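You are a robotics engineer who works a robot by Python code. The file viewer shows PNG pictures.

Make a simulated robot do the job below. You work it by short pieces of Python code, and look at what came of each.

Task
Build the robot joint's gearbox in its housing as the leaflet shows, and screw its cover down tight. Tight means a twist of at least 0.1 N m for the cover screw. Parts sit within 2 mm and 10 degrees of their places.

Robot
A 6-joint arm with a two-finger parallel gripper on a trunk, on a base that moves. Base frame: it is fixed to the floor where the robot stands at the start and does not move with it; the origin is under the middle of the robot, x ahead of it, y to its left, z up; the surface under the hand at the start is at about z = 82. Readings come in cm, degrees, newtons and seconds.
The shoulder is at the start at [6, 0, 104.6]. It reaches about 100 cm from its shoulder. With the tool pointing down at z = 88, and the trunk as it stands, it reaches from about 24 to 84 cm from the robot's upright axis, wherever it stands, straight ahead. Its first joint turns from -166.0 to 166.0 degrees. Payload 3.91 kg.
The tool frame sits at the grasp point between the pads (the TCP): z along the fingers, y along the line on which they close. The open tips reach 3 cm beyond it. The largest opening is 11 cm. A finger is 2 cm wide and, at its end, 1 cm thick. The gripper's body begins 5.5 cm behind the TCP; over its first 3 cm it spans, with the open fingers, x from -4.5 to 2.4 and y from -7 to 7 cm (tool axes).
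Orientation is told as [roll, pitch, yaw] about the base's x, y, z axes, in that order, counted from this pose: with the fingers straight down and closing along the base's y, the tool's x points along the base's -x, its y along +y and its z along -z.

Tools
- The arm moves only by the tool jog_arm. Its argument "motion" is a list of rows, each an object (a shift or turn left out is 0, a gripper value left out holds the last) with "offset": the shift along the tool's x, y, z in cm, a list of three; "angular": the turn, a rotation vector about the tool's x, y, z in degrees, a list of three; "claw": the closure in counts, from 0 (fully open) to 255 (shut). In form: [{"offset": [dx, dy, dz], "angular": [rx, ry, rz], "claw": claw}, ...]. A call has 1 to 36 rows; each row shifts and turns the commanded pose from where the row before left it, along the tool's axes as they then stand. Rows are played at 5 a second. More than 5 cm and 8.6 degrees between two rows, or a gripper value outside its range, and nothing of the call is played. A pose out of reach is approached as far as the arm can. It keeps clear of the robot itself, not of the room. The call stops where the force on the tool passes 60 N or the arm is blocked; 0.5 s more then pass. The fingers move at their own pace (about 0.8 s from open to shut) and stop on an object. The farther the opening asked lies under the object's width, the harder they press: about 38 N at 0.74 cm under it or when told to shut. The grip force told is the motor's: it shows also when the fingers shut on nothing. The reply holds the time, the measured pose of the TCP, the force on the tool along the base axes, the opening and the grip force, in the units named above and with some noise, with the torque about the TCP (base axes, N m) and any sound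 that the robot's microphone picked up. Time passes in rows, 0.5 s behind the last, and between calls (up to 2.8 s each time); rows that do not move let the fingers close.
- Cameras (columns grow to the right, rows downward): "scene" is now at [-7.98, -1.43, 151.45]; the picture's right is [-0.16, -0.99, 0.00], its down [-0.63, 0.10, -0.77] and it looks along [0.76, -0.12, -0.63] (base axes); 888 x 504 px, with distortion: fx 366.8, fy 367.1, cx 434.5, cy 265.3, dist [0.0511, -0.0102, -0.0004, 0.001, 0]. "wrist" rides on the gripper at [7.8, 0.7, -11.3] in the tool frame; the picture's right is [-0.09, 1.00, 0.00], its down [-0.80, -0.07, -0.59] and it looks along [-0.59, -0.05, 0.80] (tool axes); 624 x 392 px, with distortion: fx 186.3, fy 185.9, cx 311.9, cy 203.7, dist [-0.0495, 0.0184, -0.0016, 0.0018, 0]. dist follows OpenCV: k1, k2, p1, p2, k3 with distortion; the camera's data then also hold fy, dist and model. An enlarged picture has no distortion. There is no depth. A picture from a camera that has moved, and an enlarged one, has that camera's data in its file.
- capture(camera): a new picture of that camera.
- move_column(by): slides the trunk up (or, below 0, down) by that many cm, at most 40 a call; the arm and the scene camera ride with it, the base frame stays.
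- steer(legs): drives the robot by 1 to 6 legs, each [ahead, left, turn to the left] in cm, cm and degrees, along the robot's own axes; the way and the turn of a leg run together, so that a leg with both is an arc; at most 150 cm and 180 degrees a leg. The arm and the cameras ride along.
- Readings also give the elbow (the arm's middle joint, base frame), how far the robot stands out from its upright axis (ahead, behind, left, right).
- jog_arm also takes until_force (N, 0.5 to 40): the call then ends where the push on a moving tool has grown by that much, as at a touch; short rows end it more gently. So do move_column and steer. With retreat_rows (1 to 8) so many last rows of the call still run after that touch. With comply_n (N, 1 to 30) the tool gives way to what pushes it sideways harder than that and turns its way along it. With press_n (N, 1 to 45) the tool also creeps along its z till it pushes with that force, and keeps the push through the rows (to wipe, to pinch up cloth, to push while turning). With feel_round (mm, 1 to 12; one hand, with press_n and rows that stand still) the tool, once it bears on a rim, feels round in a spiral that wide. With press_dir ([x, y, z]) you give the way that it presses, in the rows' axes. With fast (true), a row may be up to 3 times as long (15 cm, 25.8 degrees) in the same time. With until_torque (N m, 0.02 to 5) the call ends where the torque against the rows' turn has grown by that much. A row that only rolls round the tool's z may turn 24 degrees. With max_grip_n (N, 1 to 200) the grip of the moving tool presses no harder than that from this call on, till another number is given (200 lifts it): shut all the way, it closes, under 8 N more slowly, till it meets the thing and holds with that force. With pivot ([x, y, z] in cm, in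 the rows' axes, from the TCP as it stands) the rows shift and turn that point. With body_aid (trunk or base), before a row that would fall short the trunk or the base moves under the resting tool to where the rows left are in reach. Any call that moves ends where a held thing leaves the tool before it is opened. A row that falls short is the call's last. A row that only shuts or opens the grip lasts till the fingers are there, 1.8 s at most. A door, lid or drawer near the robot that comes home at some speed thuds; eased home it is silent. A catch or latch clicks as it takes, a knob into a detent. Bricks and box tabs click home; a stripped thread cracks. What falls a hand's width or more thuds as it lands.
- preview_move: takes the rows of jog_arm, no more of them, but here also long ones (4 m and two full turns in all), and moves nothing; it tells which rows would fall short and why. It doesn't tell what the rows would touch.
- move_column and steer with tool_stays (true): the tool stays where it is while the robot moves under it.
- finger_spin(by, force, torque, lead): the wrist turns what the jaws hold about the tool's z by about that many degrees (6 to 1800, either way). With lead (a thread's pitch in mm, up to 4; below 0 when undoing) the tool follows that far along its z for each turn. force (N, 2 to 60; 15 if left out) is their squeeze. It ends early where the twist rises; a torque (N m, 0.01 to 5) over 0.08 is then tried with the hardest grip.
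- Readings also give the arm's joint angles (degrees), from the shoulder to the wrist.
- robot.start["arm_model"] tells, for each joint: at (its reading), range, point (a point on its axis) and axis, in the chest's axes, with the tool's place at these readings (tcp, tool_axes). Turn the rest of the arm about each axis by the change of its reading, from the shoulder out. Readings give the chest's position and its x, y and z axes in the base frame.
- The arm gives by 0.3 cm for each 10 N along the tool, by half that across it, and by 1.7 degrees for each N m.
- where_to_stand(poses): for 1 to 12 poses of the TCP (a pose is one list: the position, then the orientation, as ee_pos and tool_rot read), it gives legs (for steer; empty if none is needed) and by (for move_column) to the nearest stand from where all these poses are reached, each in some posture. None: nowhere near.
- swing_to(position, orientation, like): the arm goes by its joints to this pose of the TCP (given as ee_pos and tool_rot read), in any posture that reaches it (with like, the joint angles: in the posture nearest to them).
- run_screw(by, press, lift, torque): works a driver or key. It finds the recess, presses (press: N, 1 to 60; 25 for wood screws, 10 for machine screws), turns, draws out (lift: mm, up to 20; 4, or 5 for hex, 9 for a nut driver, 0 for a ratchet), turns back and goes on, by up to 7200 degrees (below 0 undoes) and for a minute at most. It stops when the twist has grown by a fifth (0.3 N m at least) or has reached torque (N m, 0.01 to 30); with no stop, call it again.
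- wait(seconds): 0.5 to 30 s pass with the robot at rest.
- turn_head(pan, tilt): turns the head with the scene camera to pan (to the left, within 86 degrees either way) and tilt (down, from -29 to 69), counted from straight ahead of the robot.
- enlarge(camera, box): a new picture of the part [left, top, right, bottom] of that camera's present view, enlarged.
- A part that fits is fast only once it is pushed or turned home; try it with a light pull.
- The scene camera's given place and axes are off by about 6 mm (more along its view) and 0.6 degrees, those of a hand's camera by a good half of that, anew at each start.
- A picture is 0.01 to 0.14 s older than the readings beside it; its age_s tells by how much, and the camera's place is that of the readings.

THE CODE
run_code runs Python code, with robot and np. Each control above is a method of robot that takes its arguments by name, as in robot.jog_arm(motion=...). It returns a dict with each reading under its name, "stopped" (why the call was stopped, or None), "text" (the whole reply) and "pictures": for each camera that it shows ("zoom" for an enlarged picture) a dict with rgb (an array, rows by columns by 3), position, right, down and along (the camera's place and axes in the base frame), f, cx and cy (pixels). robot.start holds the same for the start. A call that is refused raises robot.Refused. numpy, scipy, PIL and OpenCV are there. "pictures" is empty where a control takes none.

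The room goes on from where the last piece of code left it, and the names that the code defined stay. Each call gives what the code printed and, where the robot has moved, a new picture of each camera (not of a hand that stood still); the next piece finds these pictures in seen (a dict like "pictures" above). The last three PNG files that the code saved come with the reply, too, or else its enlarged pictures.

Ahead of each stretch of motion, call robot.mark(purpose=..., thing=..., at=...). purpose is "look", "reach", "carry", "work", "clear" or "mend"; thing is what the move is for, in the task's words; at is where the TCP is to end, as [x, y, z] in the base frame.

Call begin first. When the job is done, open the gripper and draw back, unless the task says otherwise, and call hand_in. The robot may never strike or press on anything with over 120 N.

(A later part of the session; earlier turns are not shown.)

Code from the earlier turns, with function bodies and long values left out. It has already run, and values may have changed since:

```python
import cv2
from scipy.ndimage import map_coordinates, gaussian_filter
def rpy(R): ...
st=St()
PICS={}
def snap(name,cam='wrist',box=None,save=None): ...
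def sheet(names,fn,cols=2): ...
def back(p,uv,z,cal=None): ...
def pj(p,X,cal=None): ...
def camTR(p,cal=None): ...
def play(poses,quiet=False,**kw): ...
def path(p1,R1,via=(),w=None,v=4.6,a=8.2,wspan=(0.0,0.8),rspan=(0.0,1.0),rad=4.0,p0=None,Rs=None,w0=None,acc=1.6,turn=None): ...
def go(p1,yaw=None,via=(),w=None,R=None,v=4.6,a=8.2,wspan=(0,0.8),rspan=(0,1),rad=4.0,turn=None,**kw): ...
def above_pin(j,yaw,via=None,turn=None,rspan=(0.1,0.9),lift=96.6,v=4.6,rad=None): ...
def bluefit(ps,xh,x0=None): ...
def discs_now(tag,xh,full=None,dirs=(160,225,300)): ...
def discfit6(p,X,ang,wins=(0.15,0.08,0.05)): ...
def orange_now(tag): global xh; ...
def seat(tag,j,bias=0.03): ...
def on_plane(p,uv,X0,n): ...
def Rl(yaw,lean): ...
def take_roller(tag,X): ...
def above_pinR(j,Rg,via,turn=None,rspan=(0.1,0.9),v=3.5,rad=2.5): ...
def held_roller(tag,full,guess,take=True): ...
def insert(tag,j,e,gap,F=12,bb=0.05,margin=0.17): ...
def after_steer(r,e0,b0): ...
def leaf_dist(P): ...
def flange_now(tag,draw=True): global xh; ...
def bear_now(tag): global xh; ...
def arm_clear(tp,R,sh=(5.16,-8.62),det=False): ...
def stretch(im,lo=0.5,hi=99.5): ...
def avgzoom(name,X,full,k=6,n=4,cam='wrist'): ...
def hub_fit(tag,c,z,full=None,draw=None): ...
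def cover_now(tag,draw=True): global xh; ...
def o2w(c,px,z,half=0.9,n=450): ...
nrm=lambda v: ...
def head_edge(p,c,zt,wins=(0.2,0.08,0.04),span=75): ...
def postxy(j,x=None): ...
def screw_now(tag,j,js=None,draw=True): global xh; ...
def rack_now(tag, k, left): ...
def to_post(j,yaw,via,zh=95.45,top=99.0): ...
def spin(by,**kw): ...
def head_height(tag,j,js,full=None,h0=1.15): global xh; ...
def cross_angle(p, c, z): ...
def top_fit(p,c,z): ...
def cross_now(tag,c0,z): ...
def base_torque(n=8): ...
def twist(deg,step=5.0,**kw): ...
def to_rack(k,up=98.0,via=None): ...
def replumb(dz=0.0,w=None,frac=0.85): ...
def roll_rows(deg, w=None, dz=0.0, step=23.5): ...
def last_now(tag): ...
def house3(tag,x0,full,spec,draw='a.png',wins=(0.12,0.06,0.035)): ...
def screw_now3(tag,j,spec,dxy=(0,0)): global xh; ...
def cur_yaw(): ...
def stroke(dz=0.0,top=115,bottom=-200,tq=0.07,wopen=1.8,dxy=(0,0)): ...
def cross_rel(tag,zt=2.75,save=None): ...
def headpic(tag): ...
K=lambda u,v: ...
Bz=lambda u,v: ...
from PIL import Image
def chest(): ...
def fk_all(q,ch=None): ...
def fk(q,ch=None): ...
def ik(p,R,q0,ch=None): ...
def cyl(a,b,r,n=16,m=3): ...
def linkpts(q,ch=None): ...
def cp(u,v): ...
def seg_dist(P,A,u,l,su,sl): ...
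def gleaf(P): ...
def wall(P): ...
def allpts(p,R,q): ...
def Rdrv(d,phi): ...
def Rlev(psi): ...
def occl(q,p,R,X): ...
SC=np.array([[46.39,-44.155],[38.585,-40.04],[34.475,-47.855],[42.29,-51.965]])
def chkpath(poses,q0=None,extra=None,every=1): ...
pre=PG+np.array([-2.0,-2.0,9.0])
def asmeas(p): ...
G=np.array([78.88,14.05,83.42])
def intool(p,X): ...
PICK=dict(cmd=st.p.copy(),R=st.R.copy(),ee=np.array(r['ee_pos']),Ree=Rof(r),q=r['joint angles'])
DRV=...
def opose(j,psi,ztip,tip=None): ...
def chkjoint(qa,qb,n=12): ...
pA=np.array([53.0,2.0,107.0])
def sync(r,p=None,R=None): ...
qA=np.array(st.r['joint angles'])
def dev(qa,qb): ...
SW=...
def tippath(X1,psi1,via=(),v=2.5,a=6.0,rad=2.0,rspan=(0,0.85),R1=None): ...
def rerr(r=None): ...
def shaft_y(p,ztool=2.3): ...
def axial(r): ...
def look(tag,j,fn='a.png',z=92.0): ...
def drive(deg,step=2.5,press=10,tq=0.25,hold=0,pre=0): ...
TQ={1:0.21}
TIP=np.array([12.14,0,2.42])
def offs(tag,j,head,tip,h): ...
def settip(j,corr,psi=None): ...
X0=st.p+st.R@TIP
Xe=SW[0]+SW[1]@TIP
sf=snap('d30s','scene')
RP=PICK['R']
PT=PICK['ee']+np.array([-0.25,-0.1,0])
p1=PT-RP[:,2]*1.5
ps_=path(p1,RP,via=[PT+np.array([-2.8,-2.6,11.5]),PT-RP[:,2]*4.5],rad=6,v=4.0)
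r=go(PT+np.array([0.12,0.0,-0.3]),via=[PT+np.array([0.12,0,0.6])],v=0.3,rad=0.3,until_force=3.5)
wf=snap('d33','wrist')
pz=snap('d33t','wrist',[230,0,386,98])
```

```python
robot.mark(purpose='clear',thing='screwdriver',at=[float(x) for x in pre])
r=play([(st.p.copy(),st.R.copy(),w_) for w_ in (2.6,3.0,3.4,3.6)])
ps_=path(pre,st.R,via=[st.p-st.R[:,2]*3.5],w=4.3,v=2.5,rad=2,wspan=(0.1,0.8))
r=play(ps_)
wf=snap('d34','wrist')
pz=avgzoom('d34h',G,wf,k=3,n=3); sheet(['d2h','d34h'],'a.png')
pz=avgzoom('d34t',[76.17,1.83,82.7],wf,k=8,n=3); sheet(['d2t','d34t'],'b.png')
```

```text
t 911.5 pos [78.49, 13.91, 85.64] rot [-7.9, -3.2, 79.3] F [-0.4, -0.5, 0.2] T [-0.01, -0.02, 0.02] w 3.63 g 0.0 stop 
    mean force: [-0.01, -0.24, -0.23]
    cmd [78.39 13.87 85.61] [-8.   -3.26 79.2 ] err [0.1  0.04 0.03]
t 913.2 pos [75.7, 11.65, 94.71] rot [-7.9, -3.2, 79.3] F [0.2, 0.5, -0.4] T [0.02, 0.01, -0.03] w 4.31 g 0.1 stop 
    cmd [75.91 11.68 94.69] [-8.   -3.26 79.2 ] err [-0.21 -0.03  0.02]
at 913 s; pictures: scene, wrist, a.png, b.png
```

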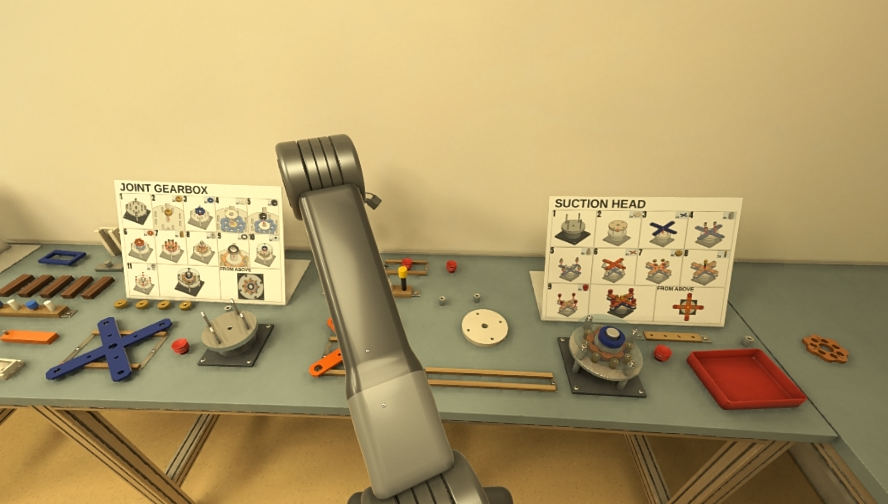

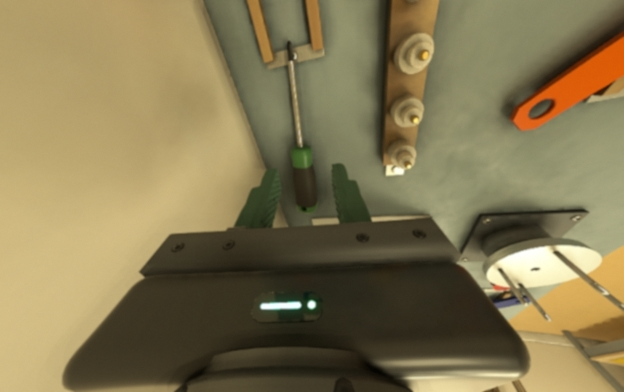

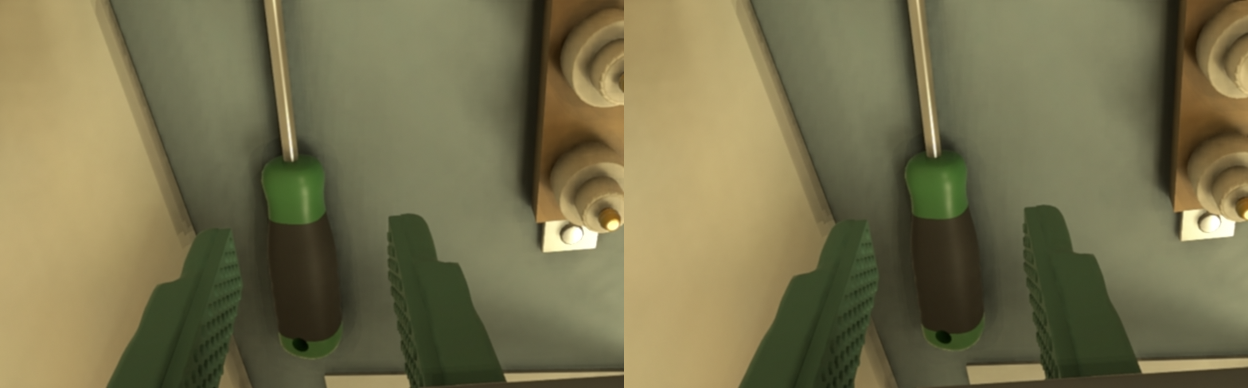

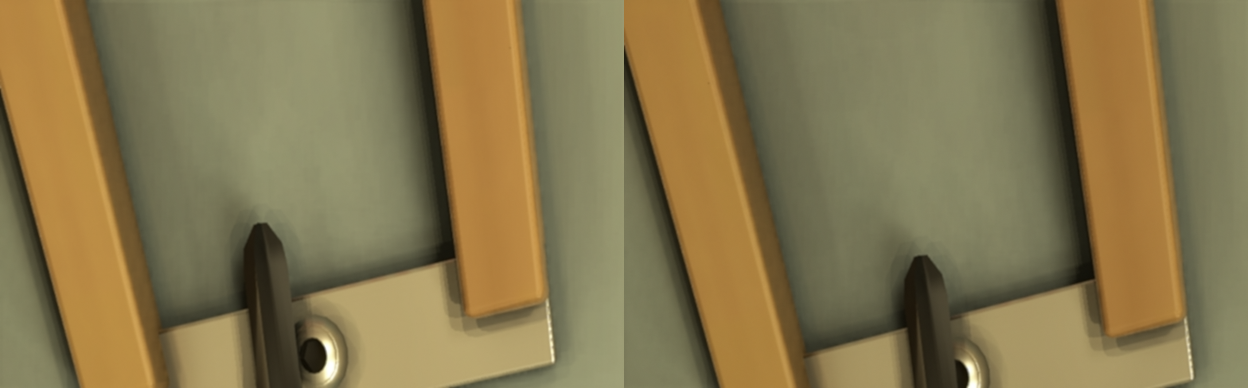

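```python
robot.mark(purpose='clear',thing='screwdriver',at=[54.0,0.0,108.0])
ps_=path([54.0,0.0,108.0],st.R,via=[st.p+np.array([-4,-2.5,6])],w=11.0,wspan=(0.25,0.95),rad=5,v=4.2)
chkpath(ps_,every=2)
r=play(ps_)
sf=snap('d35s','scene')
pz=avgzoom('d35z',np.r_[SC[1],92.0],sf,k=12,n=4,cam='scene'); sheet(['d8z','d35z'],'a.png',cols=1)
pz=avgzoom('d35w',[40.44,-46,89.5],sf,k=7,n=4,cam='scene'); Image.fromarray(pz['rgb']).save('b.png')
A_,B_=PICS['d8z']['rgb'].astype(np.float32).mean(2),PICS['d35z']['rgb'].astype(np.float32).mean(2)
def shift(box):
    l,t,r_,b=box; T=A_[t:b,l:r_]; m=min(14,t,l,505-b,888-r_); S=B_[t-m:b+m,l-m:r_+m]
    c=cv2.matchTemplate(S,T,cv2.TM_CCOEFF_NORMED); y,x=np.unravel_index(c.argmax(),c.shape)
    f=lambda a,b,c_:0.5*(a-c_)/(a-2*b+c_)
    return (round(x-m+f(*c[y,x-1:x+2]),2),round(y-m+f(*c[y-1:y+2,x]),2),round(float(c.max()),3))
for nm,bx in dict(base_bolt=(140,160,240,235),hub_left=(590,90,660,200),hub_front=(680,230,860,310),shaft=(690,45,855,170),roller=(520,335,640,475)).items(): print(nm,shift(bx))
```

```text
0 [75.2 11.2 95.8] [-22.  62.   0.  42.  -2.  68. -57.] dq 1 lim 40 e 0.00 gl 9.1 sl 38.4 wall 4.2 minz 92.1
2 [ 71.    8.8 100.5] [-21.  52.   0.  53.  -2.  67. -57.] dq 7 lim 48 e 0.00 gl 14.2 sl 36.1 wall 8.1 minz 96.9
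4 [ 64.3   5.3 103.8] [-20.  41.   0.  67.  -1.  63. -58.] dq 7 lim 52 e 0.00 gl 20.4 sl 33.8 wall 14.5 minz 100.2
6 [ 57.4   1.8 106.6] [-19.  31.   0.  80.  -1.  61. -59.] dq 6 lim 54 e 0.00 gl 27.5 sl 33.3 wall 21.0 minz 103.0
8 [ 54.   0. 108.] [-18.  25.   0.  85.  -1.  61. -60.] dq 2 lim 54 e 0.00 gl 30.8 sl 33.8 wall 24.3 minz 104.4
t 915.5 pos [54.16, 0.29, 108.14] rot [-8.0, -3.1, 79.3] F [-0.8, 0.8, -0.7] T [0.01, 0.0, 0.01] w 10.94 g 0.0 stop 
    cmd [ 54.   0. 108.] [-8.   -3.26 79.2 ] err [0.16 0.29 0.14]
base_bolt (np.float64(-9.02), np.float64(0.23), 0.972)
hub_left (np.float64(-7.75), np.float64(0.13), 0.99)
hub_front (np.float64(-7.39), np.float64(0.43), 0.994)
shaft (np.float64(-8.78), np.float64(0.38), 0.993)
roller (np.float64(-8.57), np.float64(0.05), 0.991)
at 915 s; pictures: scene, wrist, a.png, b.png
```

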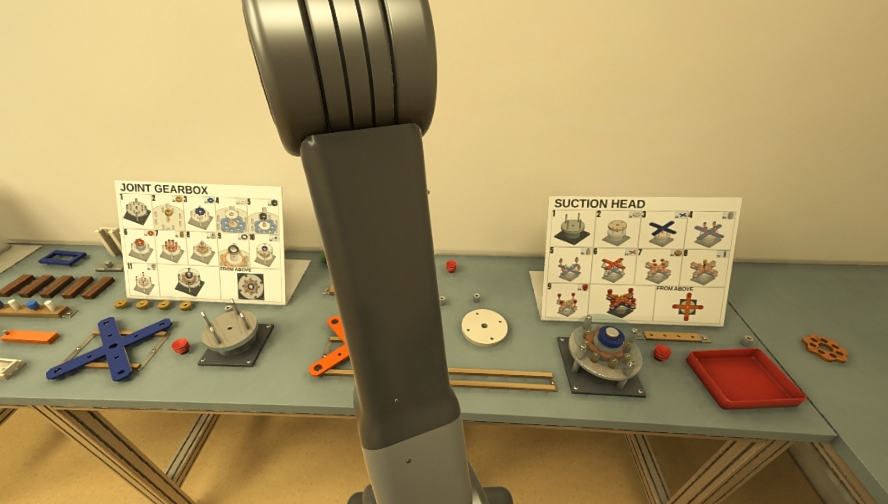

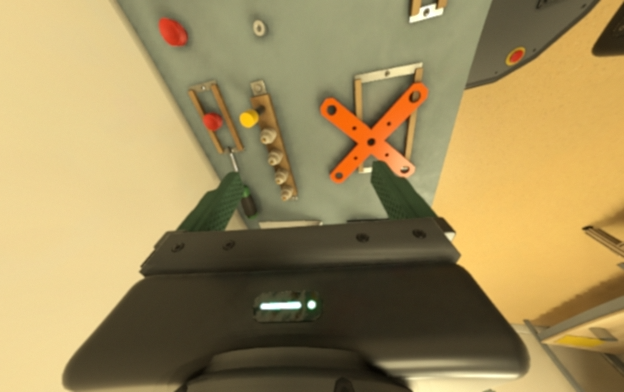

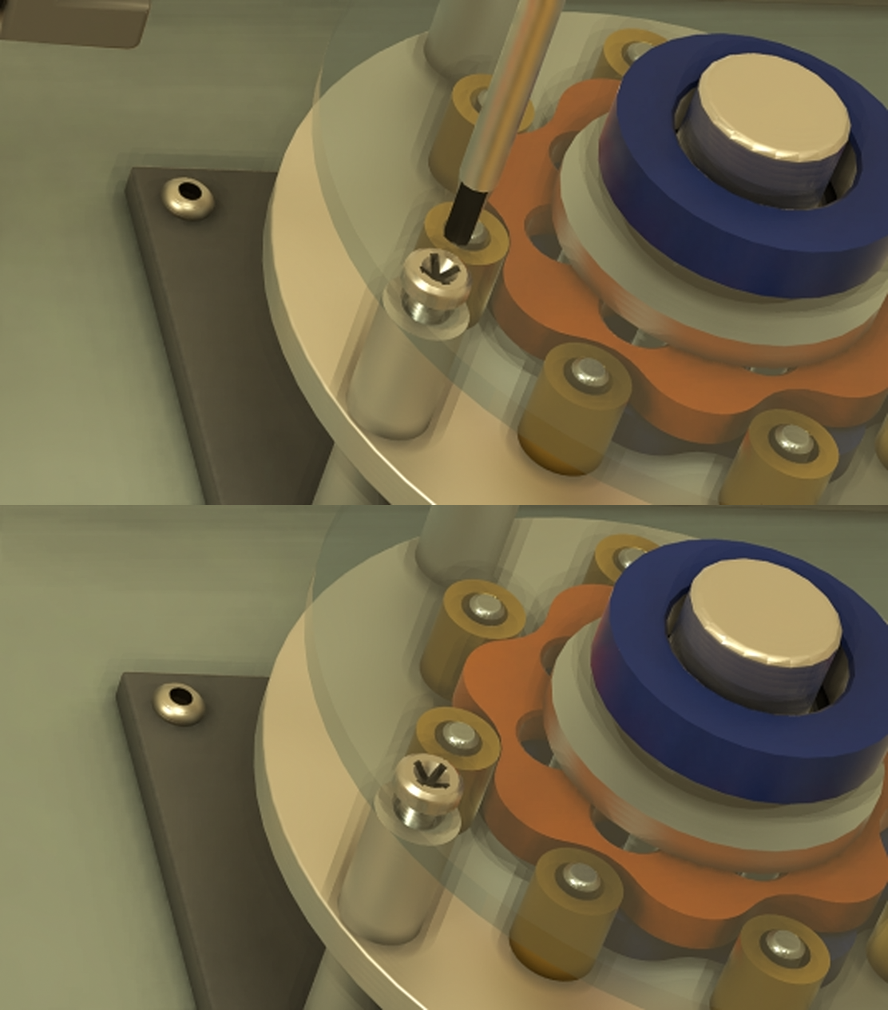

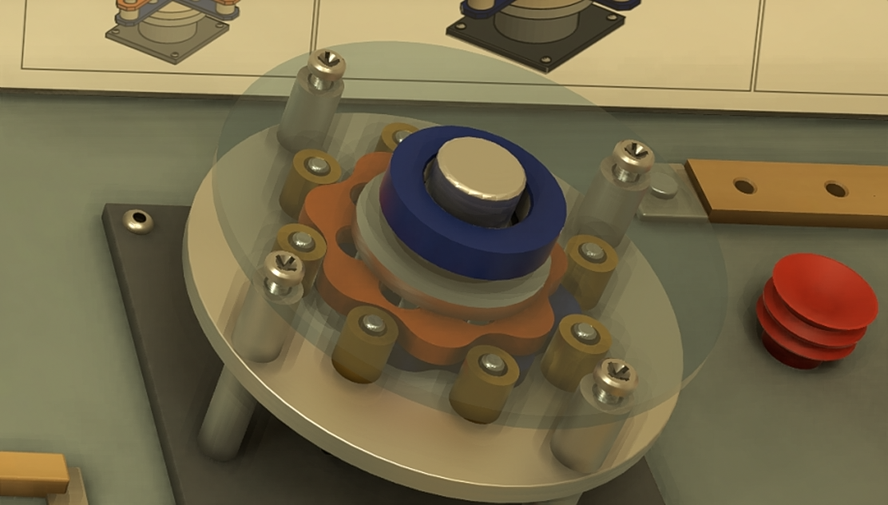

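```python
pz=PICS['d35w']; g=gaussian_filter(pz['rgb'].astype(float),(0.7,0.7,0))
from scipy.optimize import minimize
def edge_score(c,z,r,angs,sign=None):
    a=np.radians(angs); f=lambda rr:np.array([map_coordinates(g[...,k],pj(pz,np.c_[c[0]+rr*np.cos(a),c[1]+rr*np.sin(a),np.full(len(a),z)])[:,::-1].T,order=1) for k in range(3)])
    return np.linalg.norm(f(r+0.025)-f(r-0.025),axis=0)
heads=[(327.5,62),(284,263),(618.5,371.5),(633,151.5)]
H=np.array([back(pz,h,91.28)[0] for h in heads]); cH=H.mean(0); print('heads centre',cH, np.linalg.norm(H[0]-H[2]),np.linalg.norm(H[1]-H[3]))
o_=camTR(pz)[0]; vd=(cH-o_)[:2]; vd/=np.linalg.norm(vd); lat=np.array([vd[1],-vd[0]])
# lateral silhouette of the blue hub
blue=(g[...,2]>g[...,0]+8)&(g[...,2]>g[...,1]+8); blue[:, :370]=False; blue[:,572:]=False; blue[:115]=False; blue[283:]=False
vs,us=np.nonzero(blue); P=back(pz,np.c_[us,vs].astype(float),92.1)[:,:2]-o_[:2]
ang=np.arctan2(P@lat,P@vd); D=np.linalg.norm((cH-o_)[:2]); lo,hi=np.percentile(ang,[0.05,99.95])*D
print('hub lateral edges',lo,hi,'centre offset',(lo+hi)/2)
sheet([Image.fromarray(PICS['d2s']['rgb']),Image.fromarray(PICS['d35s']['rgb'])],'a.png',cols=1)
```

```text
heads centre [ 40.67 -45.99  91.28] 12.319933857046118 12.408524070421088
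hub lateral edges -2.224698925250591 2.4841040929292615 centre offset 0.1297025838393353
at 915 s; pictures: a.png
```

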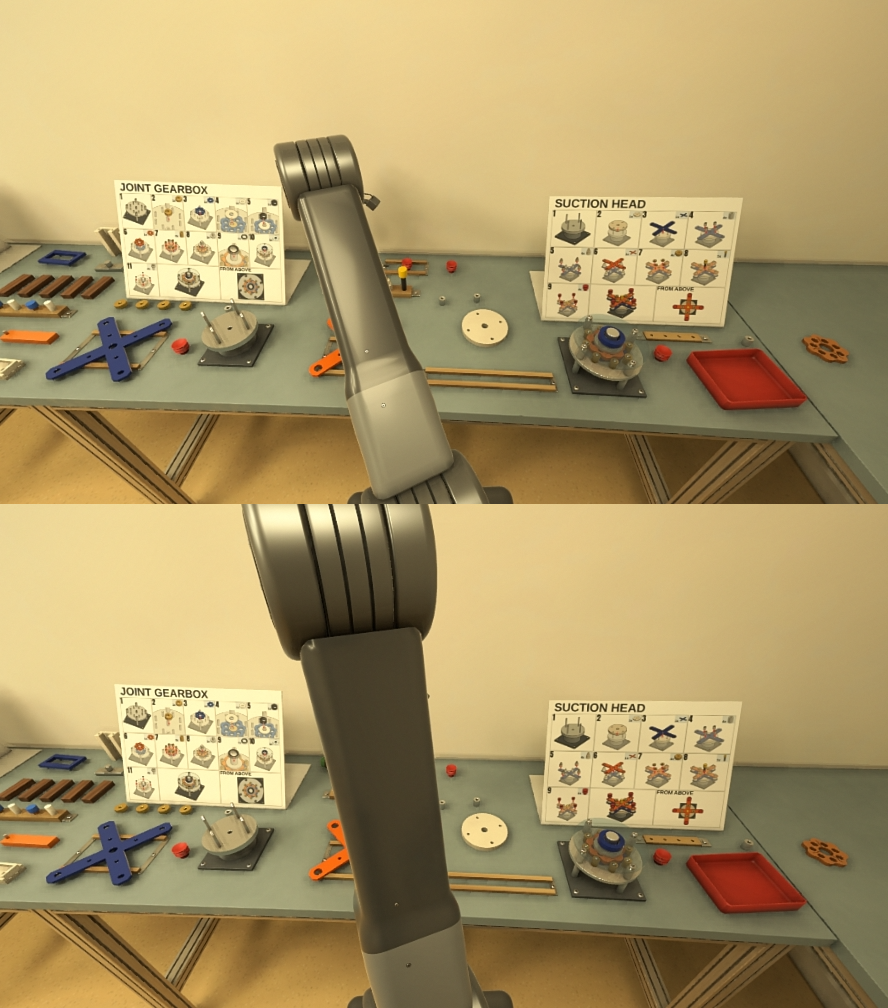

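Request:
hand_in()

```text
Handed in.
```

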